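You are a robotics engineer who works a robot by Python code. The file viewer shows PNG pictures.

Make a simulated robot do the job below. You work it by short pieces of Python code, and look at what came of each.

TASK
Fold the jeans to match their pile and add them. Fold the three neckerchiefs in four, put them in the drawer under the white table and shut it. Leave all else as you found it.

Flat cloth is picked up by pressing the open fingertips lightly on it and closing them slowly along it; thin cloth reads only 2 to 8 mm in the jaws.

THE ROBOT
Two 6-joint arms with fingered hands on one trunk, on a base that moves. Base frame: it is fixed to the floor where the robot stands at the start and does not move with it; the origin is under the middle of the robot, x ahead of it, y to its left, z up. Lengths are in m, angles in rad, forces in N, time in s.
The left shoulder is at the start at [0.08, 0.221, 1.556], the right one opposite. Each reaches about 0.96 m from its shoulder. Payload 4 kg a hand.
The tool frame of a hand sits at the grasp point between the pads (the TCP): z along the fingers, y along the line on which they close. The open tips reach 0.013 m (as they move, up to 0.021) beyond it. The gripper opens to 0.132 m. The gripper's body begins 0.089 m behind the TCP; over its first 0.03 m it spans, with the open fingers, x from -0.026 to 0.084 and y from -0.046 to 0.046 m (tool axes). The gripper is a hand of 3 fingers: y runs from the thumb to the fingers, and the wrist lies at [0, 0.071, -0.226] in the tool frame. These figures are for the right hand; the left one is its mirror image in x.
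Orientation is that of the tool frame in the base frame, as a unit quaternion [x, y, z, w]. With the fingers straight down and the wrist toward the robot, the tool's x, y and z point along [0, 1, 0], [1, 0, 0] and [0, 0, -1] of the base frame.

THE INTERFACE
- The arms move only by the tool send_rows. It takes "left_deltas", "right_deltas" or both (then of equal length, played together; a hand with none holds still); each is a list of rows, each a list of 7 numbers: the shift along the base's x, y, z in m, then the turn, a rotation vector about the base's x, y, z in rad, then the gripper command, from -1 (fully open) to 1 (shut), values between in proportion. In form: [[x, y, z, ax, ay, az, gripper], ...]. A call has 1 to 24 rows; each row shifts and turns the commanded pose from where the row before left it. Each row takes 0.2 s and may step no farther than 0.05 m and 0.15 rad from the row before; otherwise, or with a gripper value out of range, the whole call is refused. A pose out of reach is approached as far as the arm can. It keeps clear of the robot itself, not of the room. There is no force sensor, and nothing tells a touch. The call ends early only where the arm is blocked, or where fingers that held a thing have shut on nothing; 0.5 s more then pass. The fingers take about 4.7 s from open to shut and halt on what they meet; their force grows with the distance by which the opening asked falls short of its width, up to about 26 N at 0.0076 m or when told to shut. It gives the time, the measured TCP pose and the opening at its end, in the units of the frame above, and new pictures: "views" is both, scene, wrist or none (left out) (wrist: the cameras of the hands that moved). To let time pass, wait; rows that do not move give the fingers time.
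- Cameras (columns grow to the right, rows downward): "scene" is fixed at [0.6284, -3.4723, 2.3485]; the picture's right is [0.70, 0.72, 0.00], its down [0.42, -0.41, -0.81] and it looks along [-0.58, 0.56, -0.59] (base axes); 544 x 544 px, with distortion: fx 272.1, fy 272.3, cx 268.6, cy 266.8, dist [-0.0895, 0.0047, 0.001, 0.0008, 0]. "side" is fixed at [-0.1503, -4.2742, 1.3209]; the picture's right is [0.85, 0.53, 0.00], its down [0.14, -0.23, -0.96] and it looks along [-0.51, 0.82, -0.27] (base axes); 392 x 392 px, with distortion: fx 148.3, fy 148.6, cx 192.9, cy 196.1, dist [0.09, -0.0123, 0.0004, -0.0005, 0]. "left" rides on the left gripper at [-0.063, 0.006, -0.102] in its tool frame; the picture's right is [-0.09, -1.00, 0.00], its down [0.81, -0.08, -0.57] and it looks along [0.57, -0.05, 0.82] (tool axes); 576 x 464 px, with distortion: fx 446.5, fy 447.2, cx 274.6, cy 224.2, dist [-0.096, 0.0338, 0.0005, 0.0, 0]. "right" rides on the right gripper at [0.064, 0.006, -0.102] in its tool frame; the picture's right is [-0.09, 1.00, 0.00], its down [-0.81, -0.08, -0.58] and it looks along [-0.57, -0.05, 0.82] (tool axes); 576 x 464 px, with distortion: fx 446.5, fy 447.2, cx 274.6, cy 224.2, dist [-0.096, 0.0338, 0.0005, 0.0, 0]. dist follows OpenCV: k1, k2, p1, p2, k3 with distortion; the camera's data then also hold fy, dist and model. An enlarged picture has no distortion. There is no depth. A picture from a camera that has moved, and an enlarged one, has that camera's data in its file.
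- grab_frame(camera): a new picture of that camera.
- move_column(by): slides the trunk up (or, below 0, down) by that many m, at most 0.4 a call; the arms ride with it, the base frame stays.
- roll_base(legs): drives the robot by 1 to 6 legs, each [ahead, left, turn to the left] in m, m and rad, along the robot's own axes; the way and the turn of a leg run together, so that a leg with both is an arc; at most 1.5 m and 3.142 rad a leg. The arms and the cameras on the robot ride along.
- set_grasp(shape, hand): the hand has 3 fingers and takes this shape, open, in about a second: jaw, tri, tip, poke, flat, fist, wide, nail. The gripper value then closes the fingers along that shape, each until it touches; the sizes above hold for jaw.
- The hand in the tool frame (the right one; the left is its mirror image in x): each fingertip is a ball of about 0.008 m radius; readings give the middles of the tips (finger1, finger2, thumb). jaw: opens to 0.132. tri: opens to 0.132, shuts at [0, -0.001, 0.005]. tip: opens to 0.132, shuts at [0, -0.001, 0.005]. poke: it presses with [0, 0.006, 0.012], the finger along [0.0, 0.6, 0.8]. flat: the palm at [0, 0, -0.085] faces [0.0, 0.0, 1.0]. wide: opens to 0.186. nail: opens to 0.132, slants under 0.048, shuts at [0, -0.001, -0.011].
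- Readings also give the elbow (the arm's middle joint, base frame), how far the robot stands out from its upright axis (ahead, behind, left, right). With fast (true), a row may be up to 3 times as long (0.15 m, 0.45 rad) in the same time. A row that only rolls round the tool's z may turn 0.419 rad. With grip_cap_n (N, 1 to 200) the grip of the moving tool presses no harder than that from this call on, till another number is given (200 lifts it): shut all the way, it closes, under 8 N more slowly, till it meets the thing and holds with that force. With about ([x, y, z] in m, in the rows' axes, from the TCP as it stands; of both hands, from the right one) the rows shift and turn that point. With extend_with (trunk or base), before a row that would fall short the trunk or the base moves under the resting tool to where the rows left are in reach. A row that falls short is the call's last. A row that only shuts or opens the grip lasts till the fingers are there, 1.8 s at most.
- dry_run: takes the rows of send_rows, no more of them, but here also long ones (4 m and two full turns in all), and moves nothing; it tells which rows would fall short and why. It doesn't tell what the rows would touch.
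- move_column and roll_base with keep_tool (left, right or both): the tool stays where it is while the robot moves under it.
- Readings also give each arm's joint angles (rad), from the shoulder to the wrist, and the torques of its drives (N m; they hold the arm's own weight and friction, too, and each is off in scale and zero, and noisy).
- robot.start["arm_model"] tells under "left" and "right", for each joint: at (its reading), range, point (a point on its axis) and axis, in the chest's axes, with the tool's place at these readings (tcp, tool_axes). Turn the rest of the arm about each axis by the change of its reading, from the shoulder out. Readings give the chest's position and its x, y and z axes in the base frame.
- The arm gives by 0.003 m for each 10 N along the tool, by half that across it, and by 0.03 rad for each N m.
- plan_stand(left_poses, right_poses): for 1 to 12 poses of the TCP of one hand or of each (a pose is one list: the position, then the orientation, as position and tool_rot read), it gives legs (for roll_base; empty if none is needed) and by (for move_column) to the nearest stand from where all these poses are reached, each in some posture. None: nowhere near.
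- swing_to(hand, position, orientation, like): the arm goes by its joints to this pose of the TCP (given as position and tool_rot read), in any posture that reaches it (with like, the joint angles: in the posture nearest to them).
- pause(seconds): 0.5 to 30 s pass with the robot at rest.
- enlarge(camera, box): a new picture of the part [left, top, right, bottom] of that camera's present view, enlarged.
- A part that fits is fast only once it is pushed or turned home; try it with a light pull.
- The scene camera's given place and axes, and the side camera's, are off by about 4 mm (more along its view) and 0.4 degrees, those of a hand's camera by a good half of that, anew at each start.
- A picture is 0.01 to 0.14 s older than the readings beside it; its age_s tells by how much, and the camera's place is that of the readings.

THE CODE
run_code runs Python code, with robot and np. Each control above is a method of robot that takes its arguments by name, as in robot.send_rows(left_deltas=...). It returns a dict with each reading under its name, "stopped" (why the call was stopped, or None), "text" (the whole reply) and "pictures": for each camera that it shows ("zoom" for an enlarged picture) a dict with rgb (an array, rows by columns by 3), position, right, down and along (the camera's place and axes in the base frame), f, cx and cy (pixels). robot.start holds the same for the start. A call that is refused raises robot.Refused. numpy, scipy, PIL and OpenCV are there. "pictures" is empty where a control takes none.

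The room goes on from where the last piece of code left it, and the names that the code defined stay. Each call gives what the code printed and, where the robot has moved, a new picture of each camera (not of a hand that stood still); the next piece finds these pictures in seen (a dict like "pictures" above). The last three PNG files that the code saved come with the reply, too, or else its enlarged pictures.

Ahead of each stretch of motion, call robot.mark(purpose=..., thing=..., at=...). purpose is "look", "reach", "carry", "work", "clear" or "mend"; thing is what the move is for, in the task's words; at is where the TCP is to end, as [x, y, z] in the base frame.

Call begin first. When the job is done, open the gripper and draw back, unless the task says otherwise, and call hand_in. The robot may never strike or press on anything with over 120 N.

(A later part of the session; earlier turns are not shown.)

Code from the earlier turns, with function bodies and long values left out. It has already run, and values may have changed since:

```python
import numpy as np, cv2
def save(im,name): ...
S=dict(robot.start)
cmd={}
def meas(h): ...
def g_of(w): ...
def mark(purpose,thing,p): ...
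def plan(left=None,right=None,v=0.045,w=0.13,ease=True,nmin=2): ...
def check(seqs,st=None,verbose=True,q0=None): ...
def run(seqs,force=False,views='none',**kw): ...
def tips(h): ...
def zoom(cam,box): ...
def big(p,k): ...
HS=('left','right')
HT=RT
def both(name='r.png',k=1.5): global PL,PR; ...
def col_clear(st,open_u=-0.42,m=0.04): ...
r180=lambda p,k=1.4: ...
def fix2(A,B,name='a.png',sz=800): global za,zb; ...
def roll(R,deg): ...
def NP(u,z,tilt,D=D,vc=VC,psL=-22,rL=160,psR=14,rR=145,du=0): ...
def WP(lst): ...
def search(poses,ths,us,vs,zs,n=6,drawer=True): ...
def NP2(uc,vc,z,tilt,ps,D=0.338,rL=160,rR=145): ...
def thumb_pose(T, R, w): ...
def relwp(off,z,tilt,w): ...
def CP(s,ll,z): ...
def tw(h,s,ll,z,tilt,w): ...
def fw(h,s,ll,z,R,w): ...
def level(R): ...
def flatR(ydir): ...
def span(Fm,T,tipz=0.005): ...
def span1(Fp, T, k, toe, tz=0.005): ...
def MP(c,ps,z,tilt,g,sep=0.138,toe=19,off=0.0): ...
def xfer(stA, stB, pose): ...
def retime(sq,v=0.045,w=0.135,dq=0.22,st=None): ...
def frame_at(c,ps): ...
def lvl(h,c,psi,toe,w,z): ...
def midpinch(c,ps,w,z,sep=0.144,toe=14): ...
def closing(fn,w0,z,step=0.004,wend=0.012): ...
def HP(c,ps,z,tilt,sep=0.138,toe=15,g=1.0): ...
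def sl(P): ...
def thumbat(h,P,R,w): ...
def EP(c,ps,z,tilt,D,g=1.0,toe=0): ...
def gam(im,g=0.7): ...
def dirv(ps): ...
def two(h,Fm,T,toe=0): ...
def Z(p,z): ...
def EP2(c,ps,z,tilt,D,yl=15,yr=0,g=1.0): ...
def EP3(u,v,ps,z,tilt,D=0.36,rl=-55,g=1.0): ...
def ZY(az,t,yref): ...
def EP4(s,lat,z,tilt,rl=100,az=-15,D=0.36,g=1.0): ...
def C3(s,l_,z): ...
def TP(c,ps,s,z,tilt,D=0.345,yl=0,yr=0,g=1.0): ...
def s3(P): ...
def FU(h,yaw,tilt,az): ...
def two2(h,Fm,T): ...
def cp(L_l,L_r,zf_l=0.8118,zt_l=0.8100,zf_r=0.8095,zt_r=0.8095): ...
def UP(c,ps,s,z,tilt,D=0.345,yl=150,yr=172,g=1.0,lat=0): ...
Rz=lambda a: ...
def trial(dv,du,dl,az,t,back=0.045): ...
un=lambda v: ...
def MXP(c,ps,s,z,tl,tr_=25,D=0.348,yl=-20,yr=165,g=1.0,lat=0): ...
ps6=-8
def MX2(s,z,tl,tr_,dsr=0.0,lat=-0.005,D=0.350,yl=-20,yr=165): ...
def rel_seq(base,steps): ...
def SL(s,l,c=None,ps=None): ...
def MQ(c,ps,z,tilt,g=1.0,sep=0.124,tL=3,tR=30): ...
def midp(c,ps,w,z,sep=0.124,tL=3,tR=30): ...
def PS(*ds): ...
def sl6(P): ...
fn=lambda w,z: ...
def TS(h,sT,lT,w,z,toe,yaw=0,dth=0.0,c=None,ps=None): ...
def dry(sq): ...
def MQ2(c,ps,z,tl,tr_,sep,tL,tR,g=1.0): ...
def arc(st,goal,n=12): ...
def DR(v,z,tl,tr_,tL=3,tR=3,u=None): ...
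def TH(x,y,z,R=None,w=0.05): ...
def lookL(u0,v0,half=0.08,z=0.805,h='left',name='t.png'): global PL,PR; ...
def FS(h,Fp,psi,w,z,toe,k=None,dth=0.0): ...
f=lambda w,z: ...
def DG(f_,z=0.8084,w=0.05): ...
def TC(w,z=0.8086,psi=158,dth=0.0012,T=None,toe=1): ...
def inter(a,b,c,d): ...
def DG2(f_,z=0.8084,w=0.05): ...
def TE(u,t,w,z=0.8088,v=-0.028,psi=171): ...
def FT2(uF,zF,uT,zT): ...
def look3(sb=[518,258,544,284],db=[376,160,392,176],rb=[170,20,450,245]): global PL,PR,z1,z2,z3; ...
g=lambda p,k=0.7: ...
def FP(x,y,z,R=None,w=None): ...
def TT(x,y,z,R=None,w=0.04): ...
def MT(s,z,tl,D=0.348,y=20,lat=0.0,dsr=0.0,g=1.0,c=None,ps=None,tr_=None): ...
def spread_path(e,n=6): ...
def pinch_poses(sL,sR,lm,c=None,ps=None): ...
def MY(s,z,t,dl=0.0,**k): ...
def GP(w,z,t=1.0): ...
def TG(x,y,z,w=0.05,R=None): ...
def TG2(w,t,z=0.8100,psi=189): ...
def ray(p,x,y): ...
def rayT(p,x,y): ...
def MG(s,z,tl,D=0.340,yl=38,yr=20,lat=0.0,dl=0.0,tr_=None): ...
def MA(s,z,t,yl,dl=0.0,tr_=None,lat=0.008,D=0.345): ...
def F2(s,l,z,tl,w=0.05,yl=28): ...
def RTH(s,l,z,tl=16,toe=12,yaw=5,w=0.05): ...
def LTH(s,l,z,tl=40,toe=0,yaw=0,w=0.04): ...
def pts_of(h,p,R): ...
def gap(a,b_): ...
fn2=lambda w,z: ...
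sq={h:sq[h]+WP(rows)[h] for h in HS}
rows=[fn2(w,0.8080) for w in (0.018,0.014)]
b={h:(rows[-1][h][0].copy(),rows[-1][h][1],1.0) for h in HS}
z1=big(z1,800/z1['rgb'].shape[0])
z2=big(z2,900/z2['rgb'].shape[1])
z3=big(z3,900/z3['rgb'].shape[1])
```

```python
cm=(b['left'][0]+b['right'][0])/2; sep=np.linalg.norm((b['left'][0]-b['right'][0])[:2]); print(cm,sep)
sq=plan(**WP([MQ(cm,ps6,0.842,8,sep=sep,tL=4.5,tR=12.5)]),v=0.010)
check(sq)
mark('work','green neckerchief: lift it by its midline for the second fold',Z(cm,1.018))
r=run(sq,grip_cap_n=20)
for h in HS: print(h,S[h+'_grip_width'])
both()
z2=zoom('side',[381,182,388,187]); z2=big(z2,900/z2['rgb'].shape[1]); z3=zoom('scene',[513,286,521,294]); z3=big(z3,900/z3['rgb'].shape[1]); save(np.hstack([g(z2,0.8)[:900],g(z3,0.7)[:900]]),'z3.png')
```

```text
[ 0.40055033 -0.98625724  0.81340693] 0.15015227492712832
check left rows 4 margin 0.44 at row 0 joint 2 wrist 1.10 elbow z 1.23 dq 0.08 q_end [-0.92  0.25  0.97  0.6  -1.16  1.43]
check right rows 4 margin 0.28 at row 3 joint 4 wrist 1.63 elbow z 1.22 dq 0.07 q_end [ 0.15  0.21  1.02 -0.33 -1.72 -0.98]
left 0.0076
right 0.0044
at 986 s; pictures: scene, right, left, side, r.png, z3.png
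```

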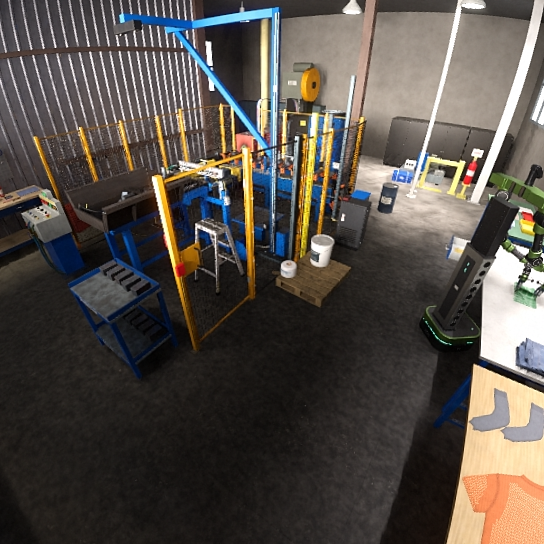

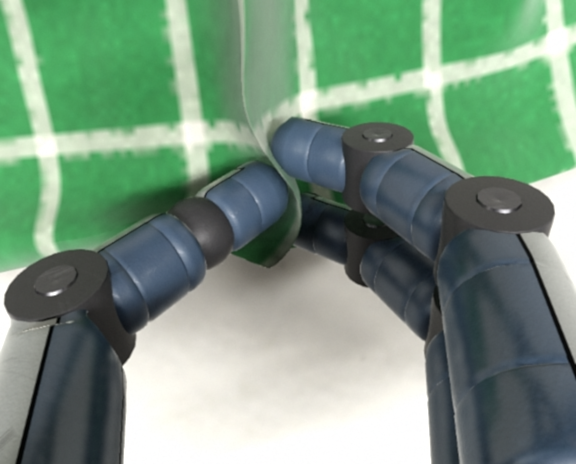

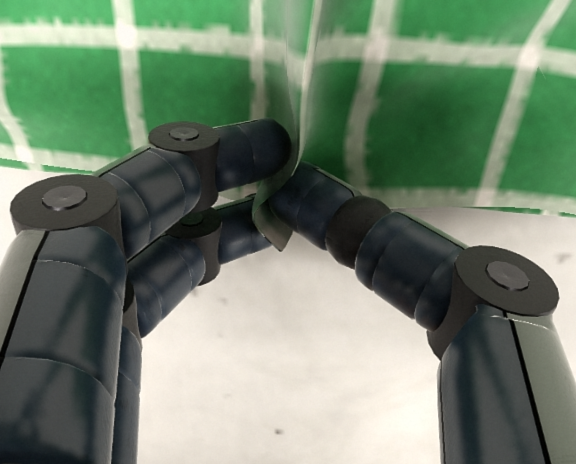

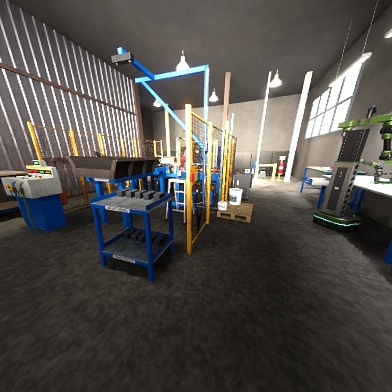

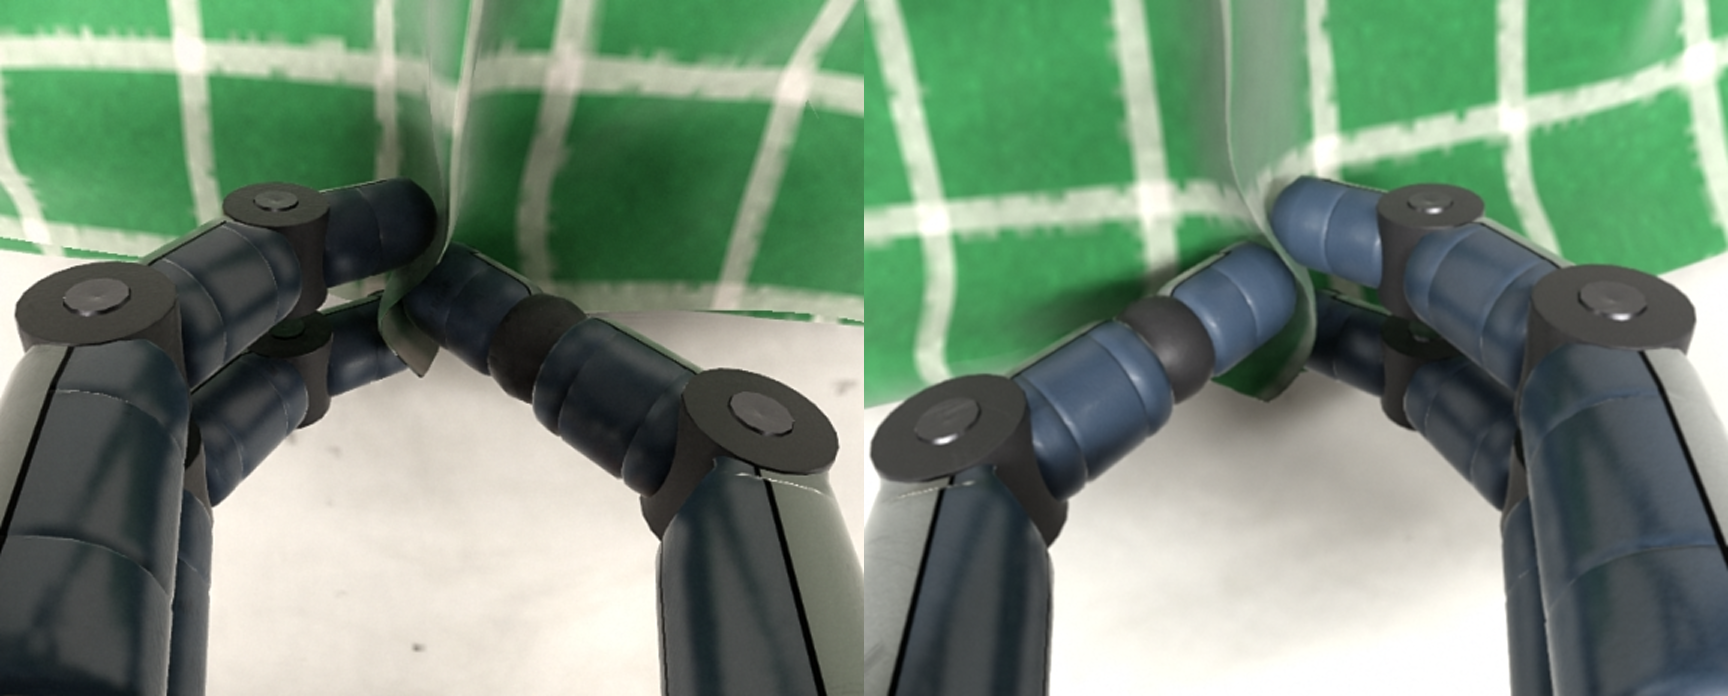

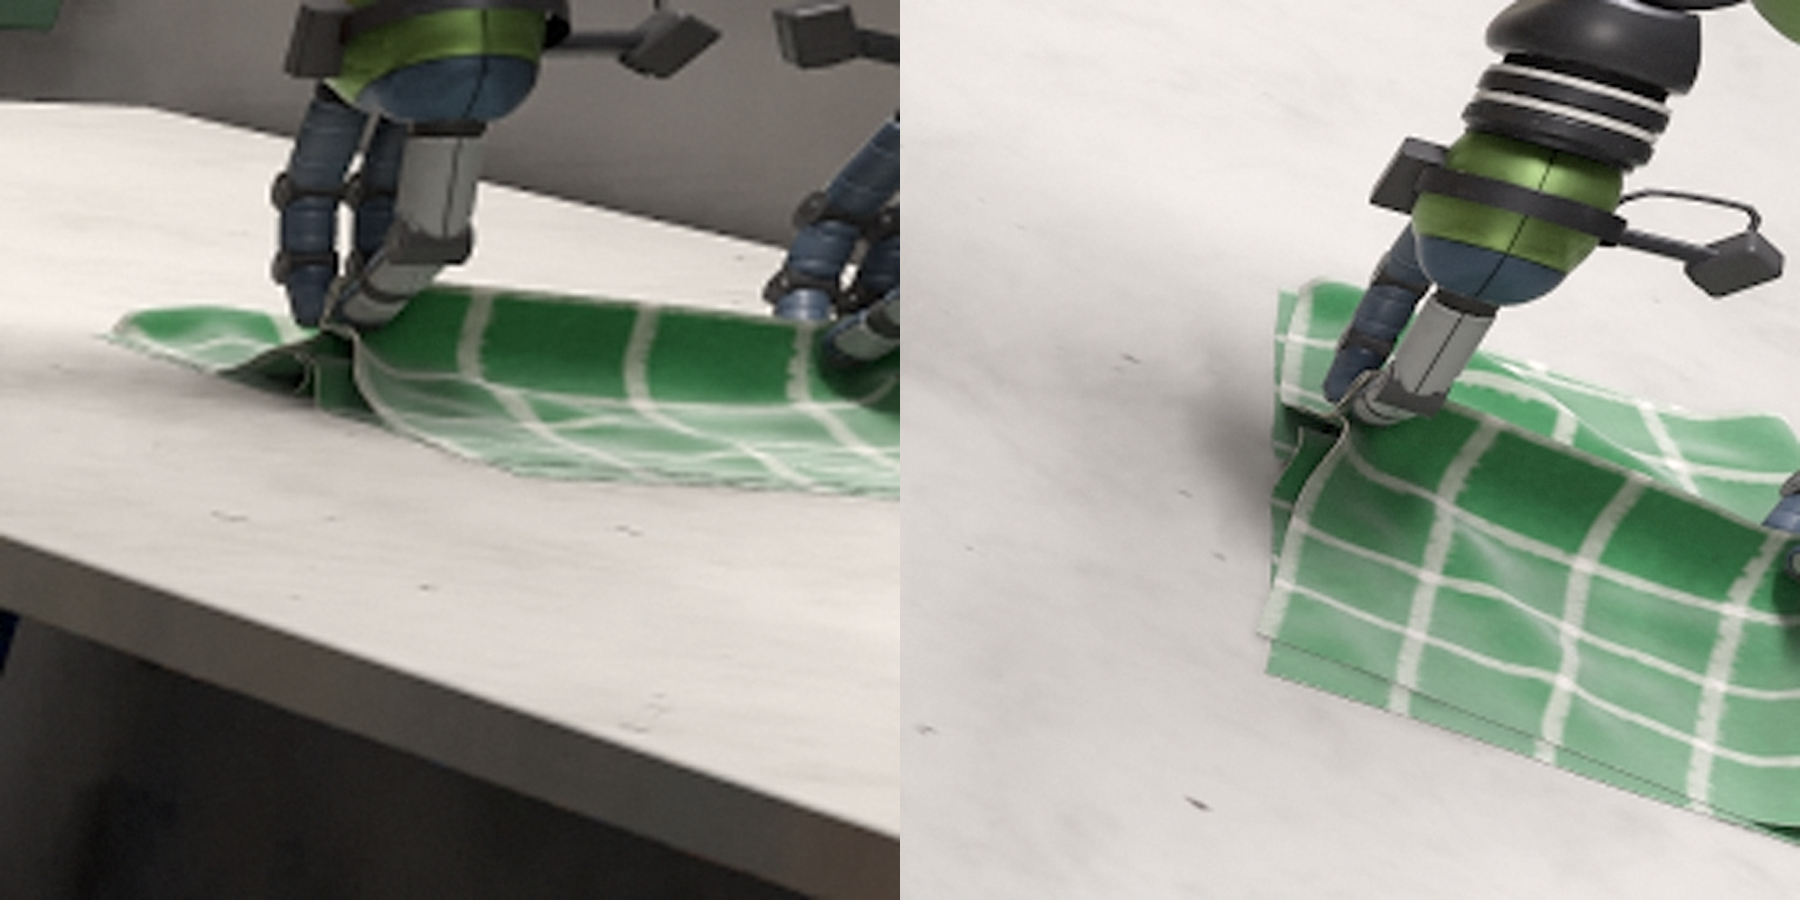

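```python
eL=MQ(cm,ps6,0.854,8,sep=sep,tL=4.5,tR=12.5)['left']; eR=MQ2(cm,ps6,0.862,8,14,sep,4.5,12.5)['right']
sq=plan(left=[eL],right=[eR],v=0.010); check(sq)
mark('mend','green neckerchief: take both layers with the left hand',eL[0]-[0,0,0.035])
r=run(sq,grip_cap_n=20)
for h in HS: print(h,S[h+'_grip_width'],[t[2].round(4) for t in tips(h)])
both()
z2=zoom('side',[381,182,388,187]); z2=big(z2,900/z2['rgb'].shape[1]); z3=zoom('scene',[513,286,521,294]); z3=big(z3,900/z3['rgb'].shape[1]); save(np.hstack([g(z2,0.6)[:900],g(z3,0.6)[:900]]),'z3.png')
```

```text
check left rows 4 margin 0.63 at row 0 joint 2 wrist 1.17 elbow z 1.22 dq 0.02 q_end [-0.92  0.24  1.04  0.59 -1.2   1.46]
check right rows 4 margin 0.27 at row 3 joint 4 wrist 1.73 elbow z 1.21 dq 0.06 q_end [ 0.2   0.13  1.19 -0.28 -1.74 -1.06]
left 0.0074 [np.float64(0.8528), np.float64(0.8504), np.float64(0.8532)]
right 0.0034 [np.float64(0.8611), np.float64(0.8568), np.float64(0.8587)]
at 988 s; pictures: scene, right, left, side, r.png, z3.png
```

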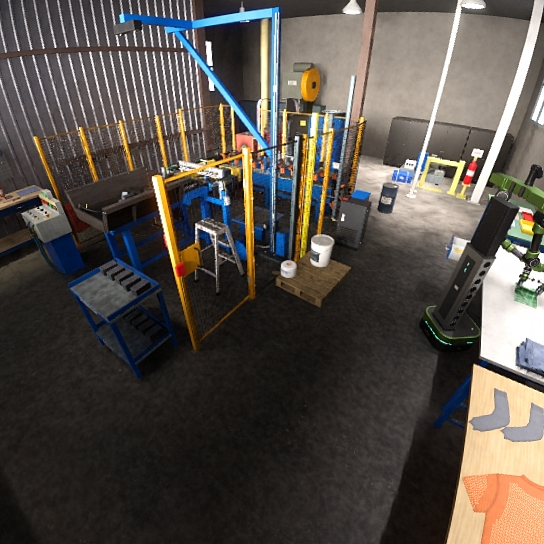

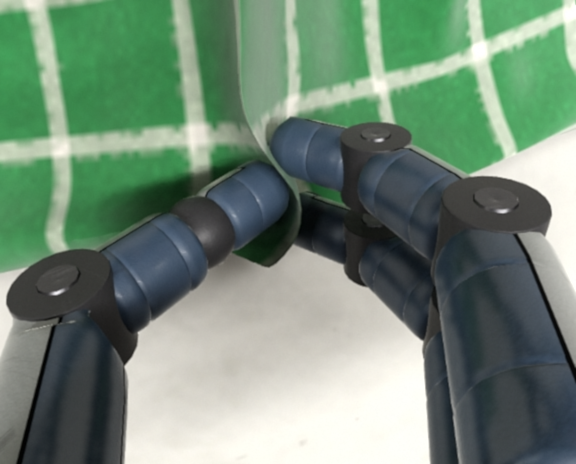

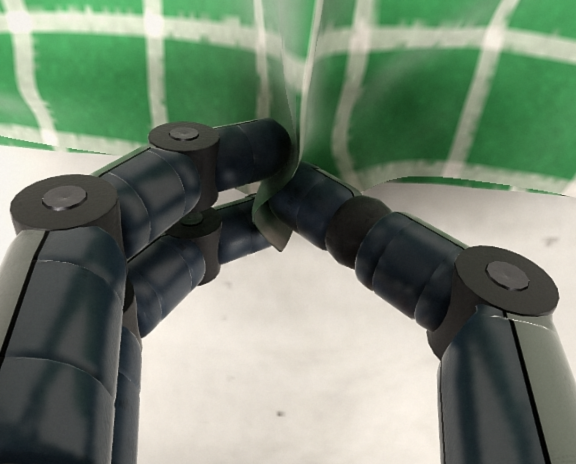

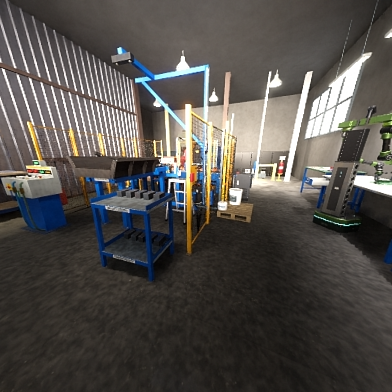

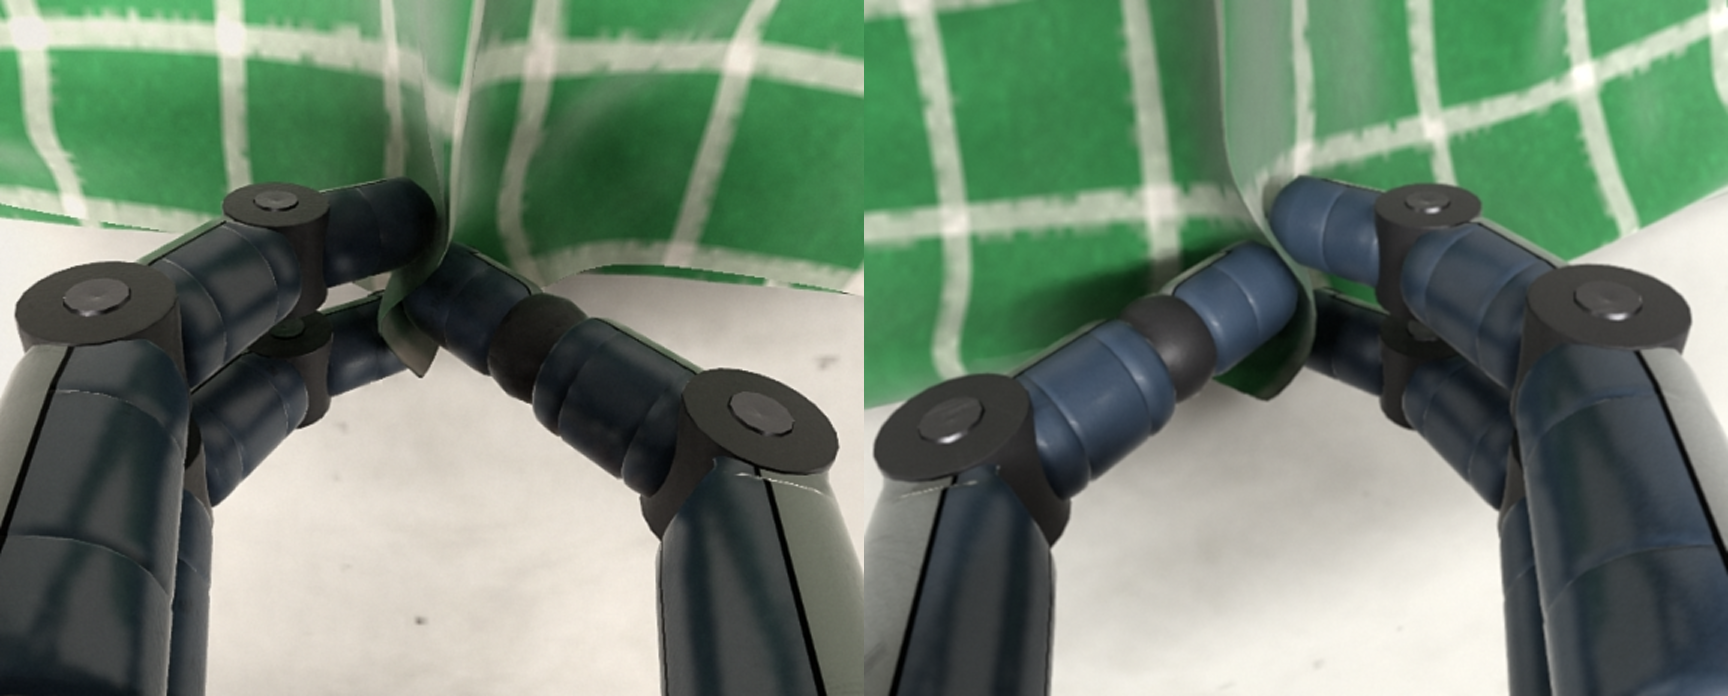

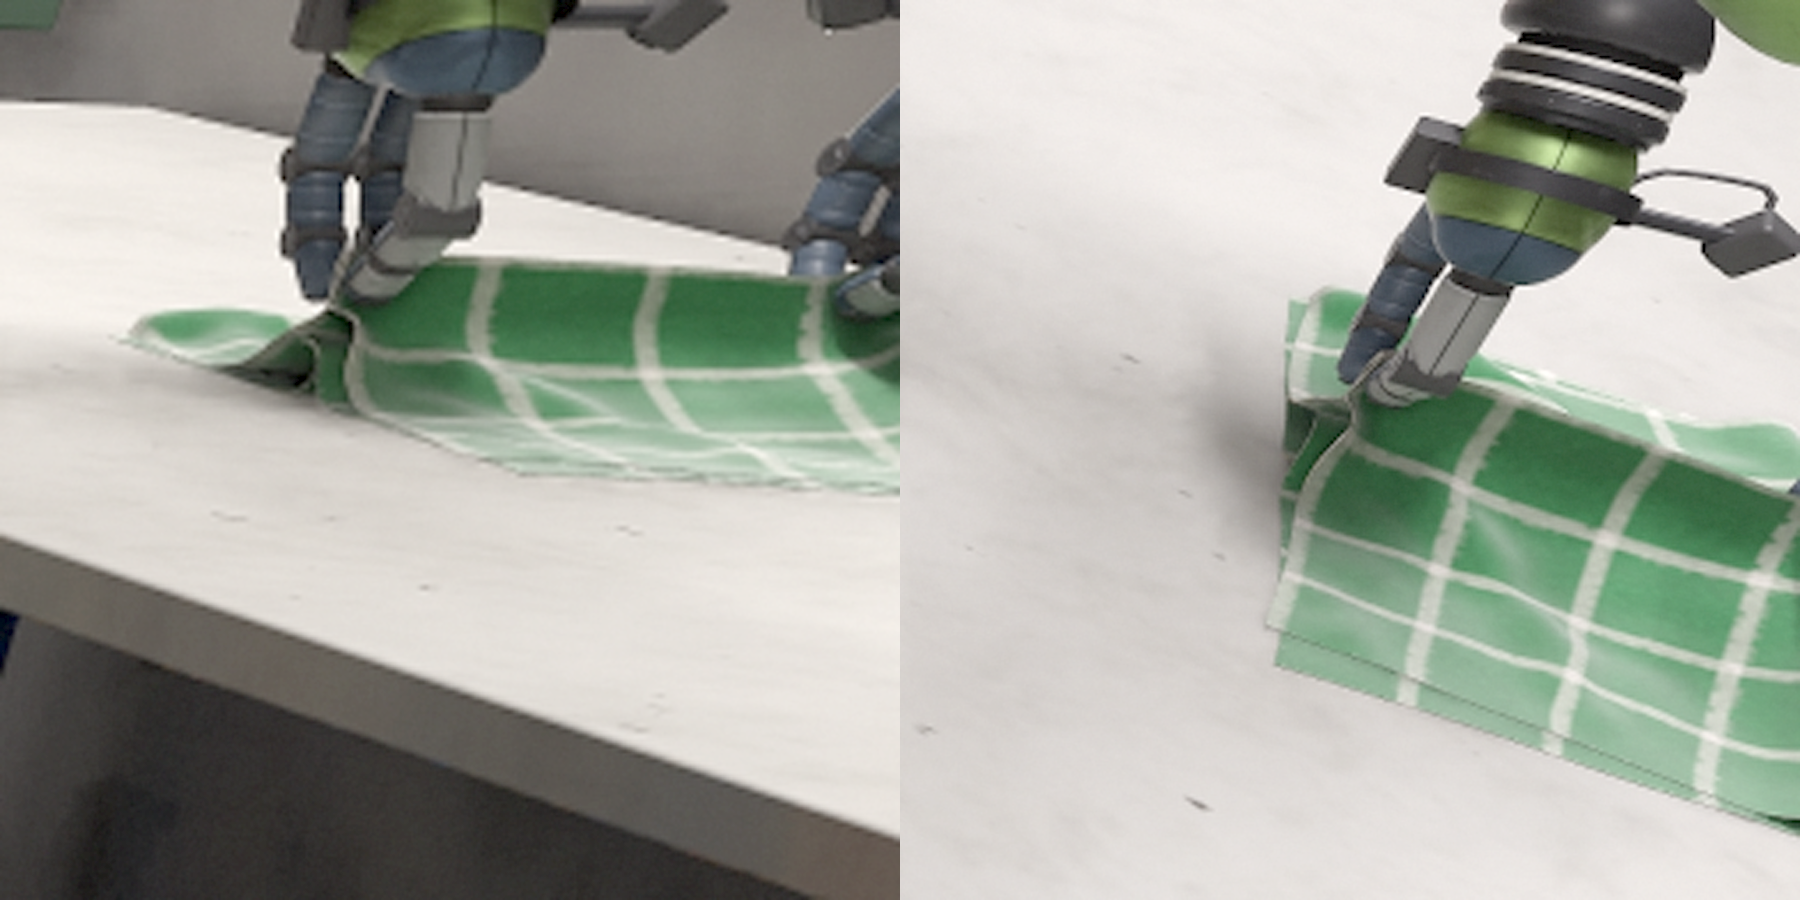

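```python
pL=cmd['left'][0].copy(); print(sl6(pL))
def LP(s,l,z,w,tl=3.5,toe=4): 
    p=SL(s,l); p[2]=z
    return (p,HT('left',ps6+90,tl,toe),g_of(w) if w>0 else 1.0)
s0,l0=sl6(pL)
rows=[LP(s0,l0,0.853,0.016,7),LP(s0,l0-0.001,0.851,0.024,6),LP(s0,l0-0.001,0.849,0.032,5),LP(s0,l0-0.002,0.846,0.038,4)]
r=run({'left':rows},grip_cap_n=20)
for h in HS: print(h,S[h+'_grip_width'],[sl6(t).tolist() for t in tips(h)],[t[2].round(4) for t in tips(h)])
both()
z2=zoom('side',[381,182,388,187]); z2=big(z2,900/z2['rgb'].shape[1]); z3=zoom('scene',[513,286,521,294]); z3=big(z3,900/z3['rgb'].shape[1]); save(np.hstack([g(z2,0.6)[:900],g(z3,0.6)[:900]]),'z3.png')
```

```text
[0.0833 0.027 ]
left 0.037 [[0.0976, 0.0529], [0.0743, 0.0516], [0.0853, -0.0026]] [np.float64(0.8429), np.float64(0.8405), np.float64(0.8401)]
right 0.0034 [[0.2221, 0.0356], [0.2459, 0.0374], [0.2335, 0.0235]] [np.float64(0.8619), np.float64(0.8567), np.float64(0.8586)]
at 989 s; pictures: scene, left, side, r.png, z3.png
```

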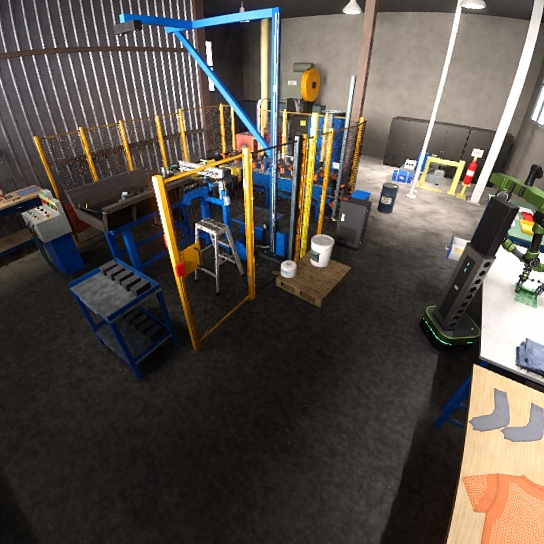

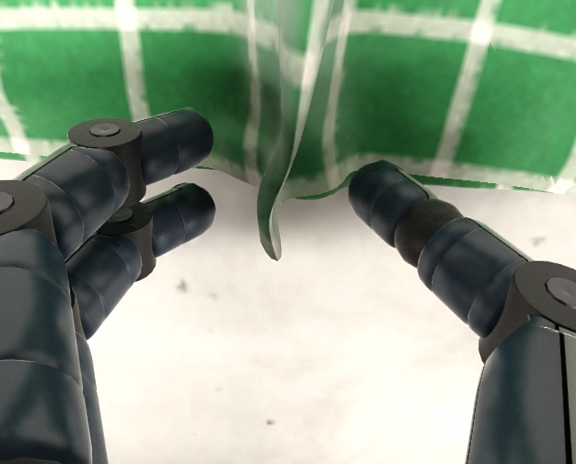

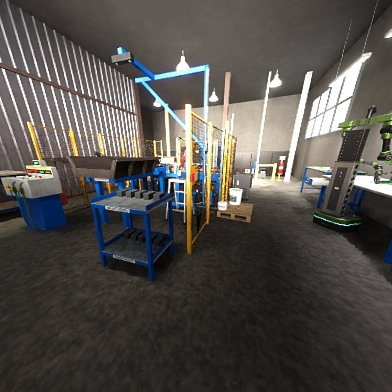

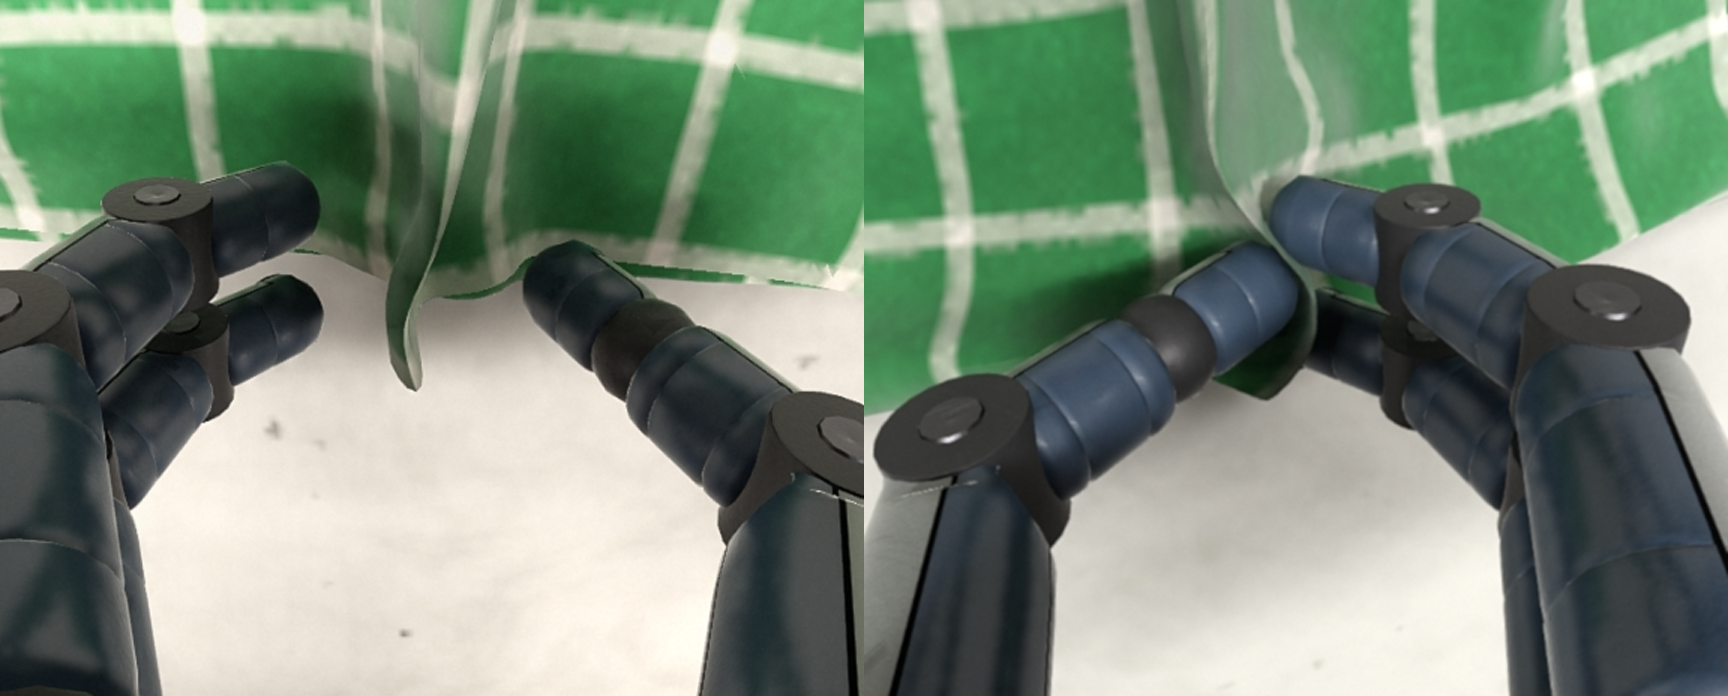

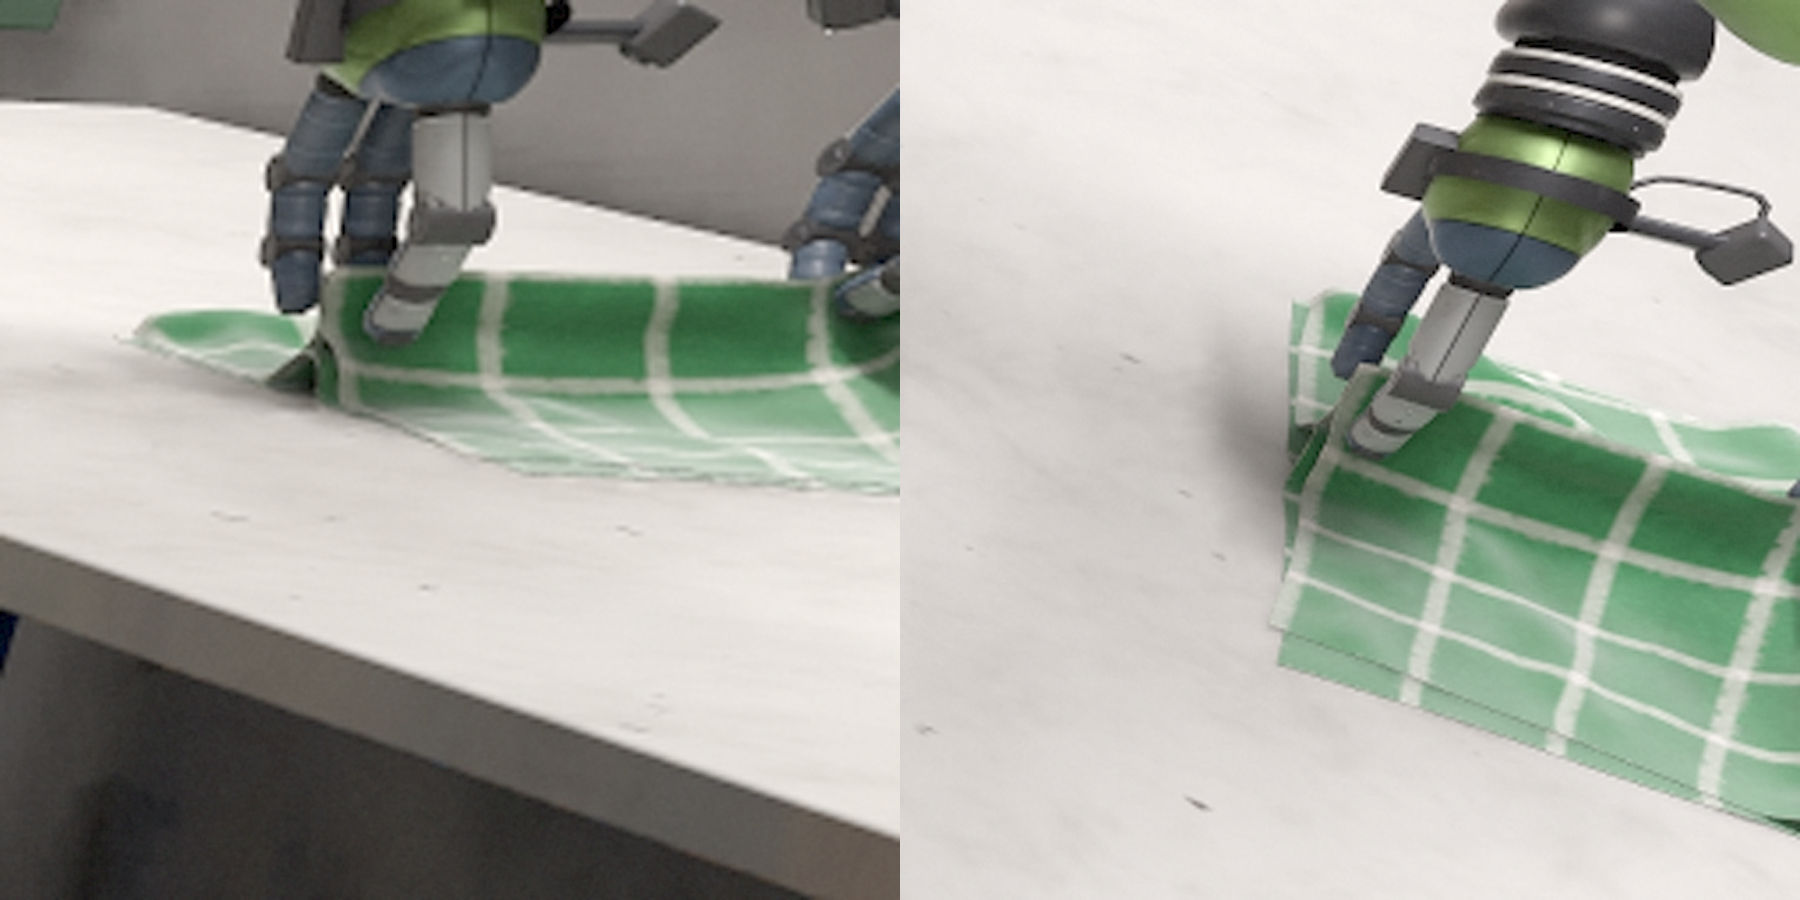

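```python
s1=s0+0.002; l1=l0-0.003
rows=[LP(s1,l1,0.838,0.038,3),LP(s1,l1,0.829,0.038,2),LP(s1,l1,0.822,0.036,2),LP(s1,l1,0.8195,0.031,2),LP(s1,l1,0.8192,0.026,2),LP(s1,l1,0.8192,0.021,2)]
r=run({'left':rows},grip_cap_n=20)
for h in HS: print(h,S[h+'_grip_width'],[sl6(t).tolist() for t in tips(h)],[t[2].round(4) for t in tips(h)])
both()
z2=zoom('side',[381,182,388,187]); z2=big(z2,900/z2['rgb'].shape[1]); z3=zoom('scene',[513,286,521,294]); z3=big(z3,900/z3['rgb'].shape[1]); save(np.hstack([g(z2,0.6)[:900],g(z3,0.6)[:900]]),'z3.png')
```

```text
left 0.0131 [[0.0993, 0.0356], [0.0749, 0.0356], [0.0873, 0.0138]] [np.float64(0.816), np.float64(0.8147), np.float64(0.8161)]
right 0.0034 [[0.222, 0.0356], [0.2458, 0.0374], [0.2334, 0.0235]] [np.float64(0.8619), np.float64(0.8567), np.float64(0.8586)]
at 992 s; pictures: scene, left, side, r.png, z3.png
```

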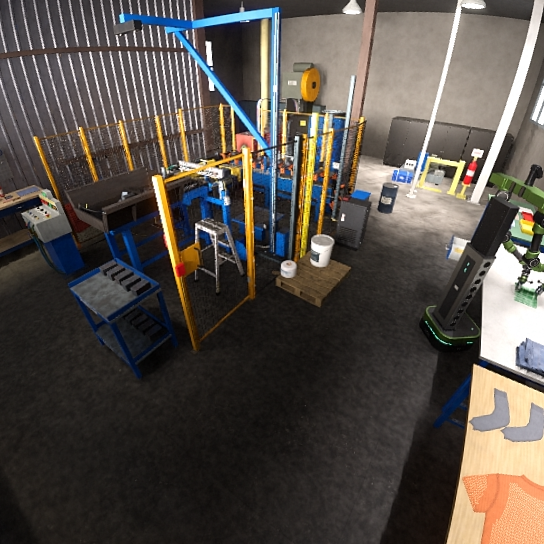

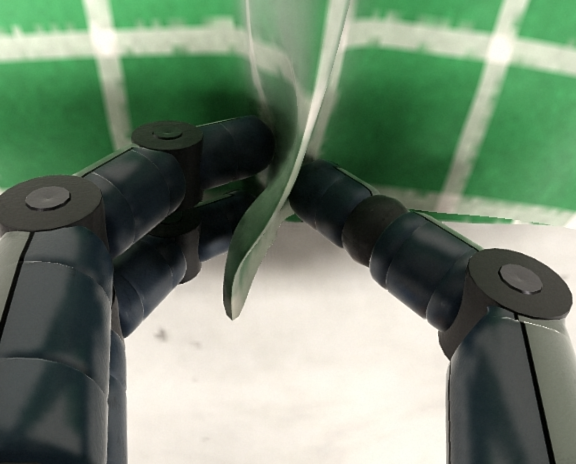

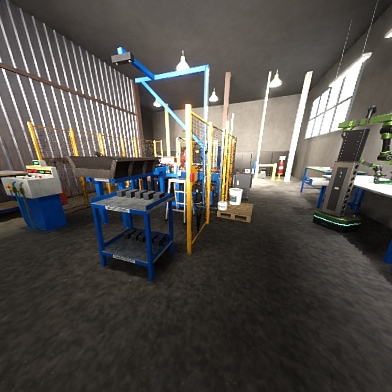

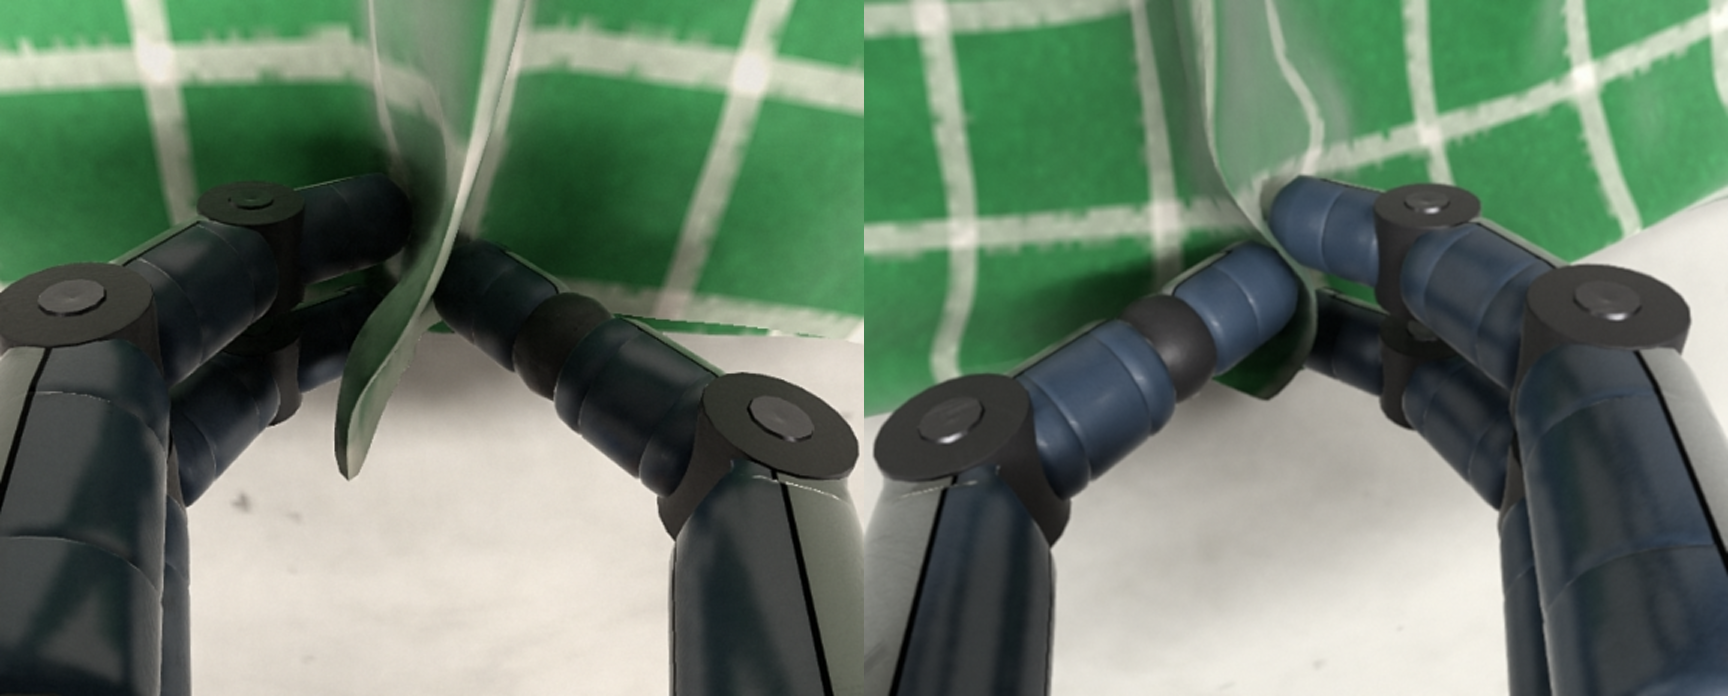

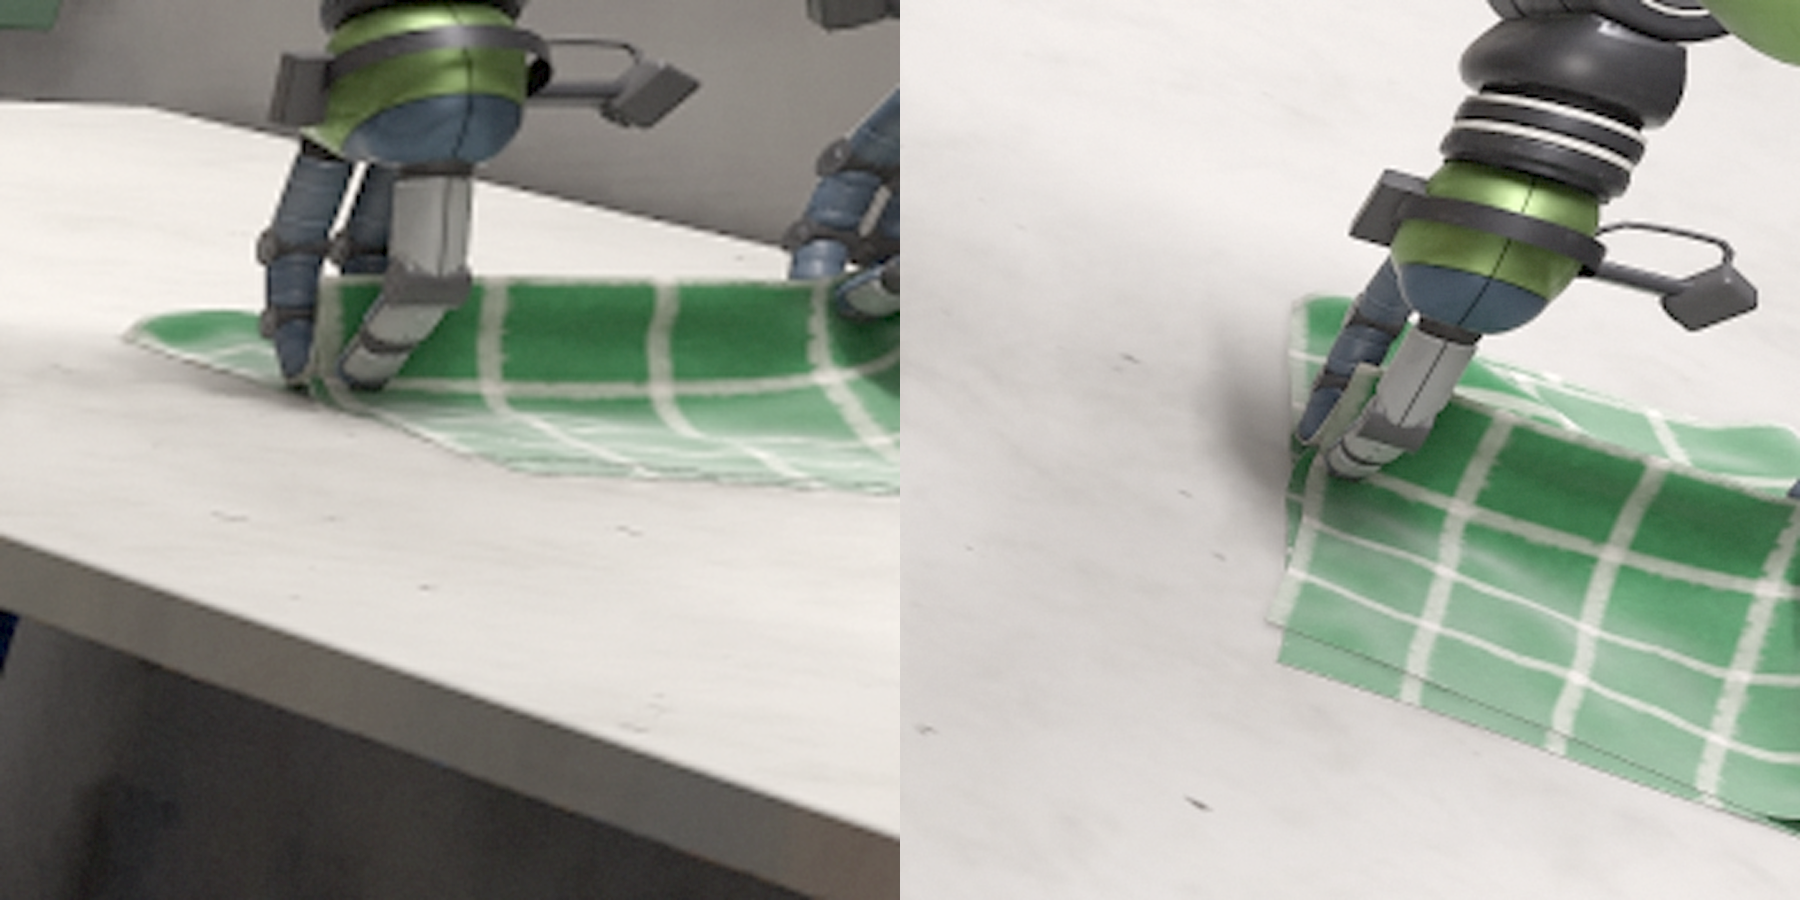

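```python
bl=LP(s1,l1,0.8192,0,2)
r=run({'left':[bl,bl]},grip_cap_n=20); print(S['left_grip_width'])
cm=(cmd['left'][0]+cmd['right'][0])/2; sep=np.linalg.norm((cmd['left'][0]-cmd['right'][0])[:2])+0.001; print(cm,sep)
def MQ3(c,ps,z,tl,tr_,tL,tR,dz=-0.012,dv=0.0):
    m=MQ2(c,ps,z,tl,tr_,sep,tL,tR); m['left']=(m['left'][0]+[0,0,dz]+dv*dirv(ps+90),)+m['left'][1:]; return m
sq=plan(**WP([MQ3(cm,ps6,0.868,7,17,5,12,-0.022),MQ3(cm,ps6,0.89,13,24,6,11,-0.014)]),v=0.012); check(sq)
print([gap(a,b_) for a,b_ in zip(sq['left'],sq['right'])])
mark('work','green neckerchief: lift it by its midline for the second fold',Z(cm,1.018))
r=run(sq,grip_cap_n=20)
for h in HS: print(h,S[h+'_grip_width'])
both()
z2=zoom('side',[381,182,388,187]); z2=big(z2,900/z2['rgb'].shape[1]); z3=zoom('scene',[515,286,523,294]); z3=big(z3,900/z3['rgb'].shape[1]); save(np.hstack([g(z2,0.6)[:900],g(z3,0.6)[:900]]),'z3.png')
```

```text
0.0
[ 0.40135293 -0.98790543  0.8406    ] 0.14913515720440906
check left rows 6 margin 0.48 at row 0 joint 2 wrist 1.13 elbow z 1.22 dq 0.09 q_end [-0.97  0.2   1.16  0.48 -1.23  1.56]
check right rows 6 margin 0.28 at row 0 joint 4 wrist 1.71 elbow z 1.21 dq 0.06 q_end [ 0.28  0.03  1.4  -0.17 -1.71 -1.15]
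[0.026, 0.021, 0.017, 0.015, 0.015, 0.014]
left 0.0
right 0.0034
at 996 s; pictures: scene, right, left, side, r.png, z3.png
```

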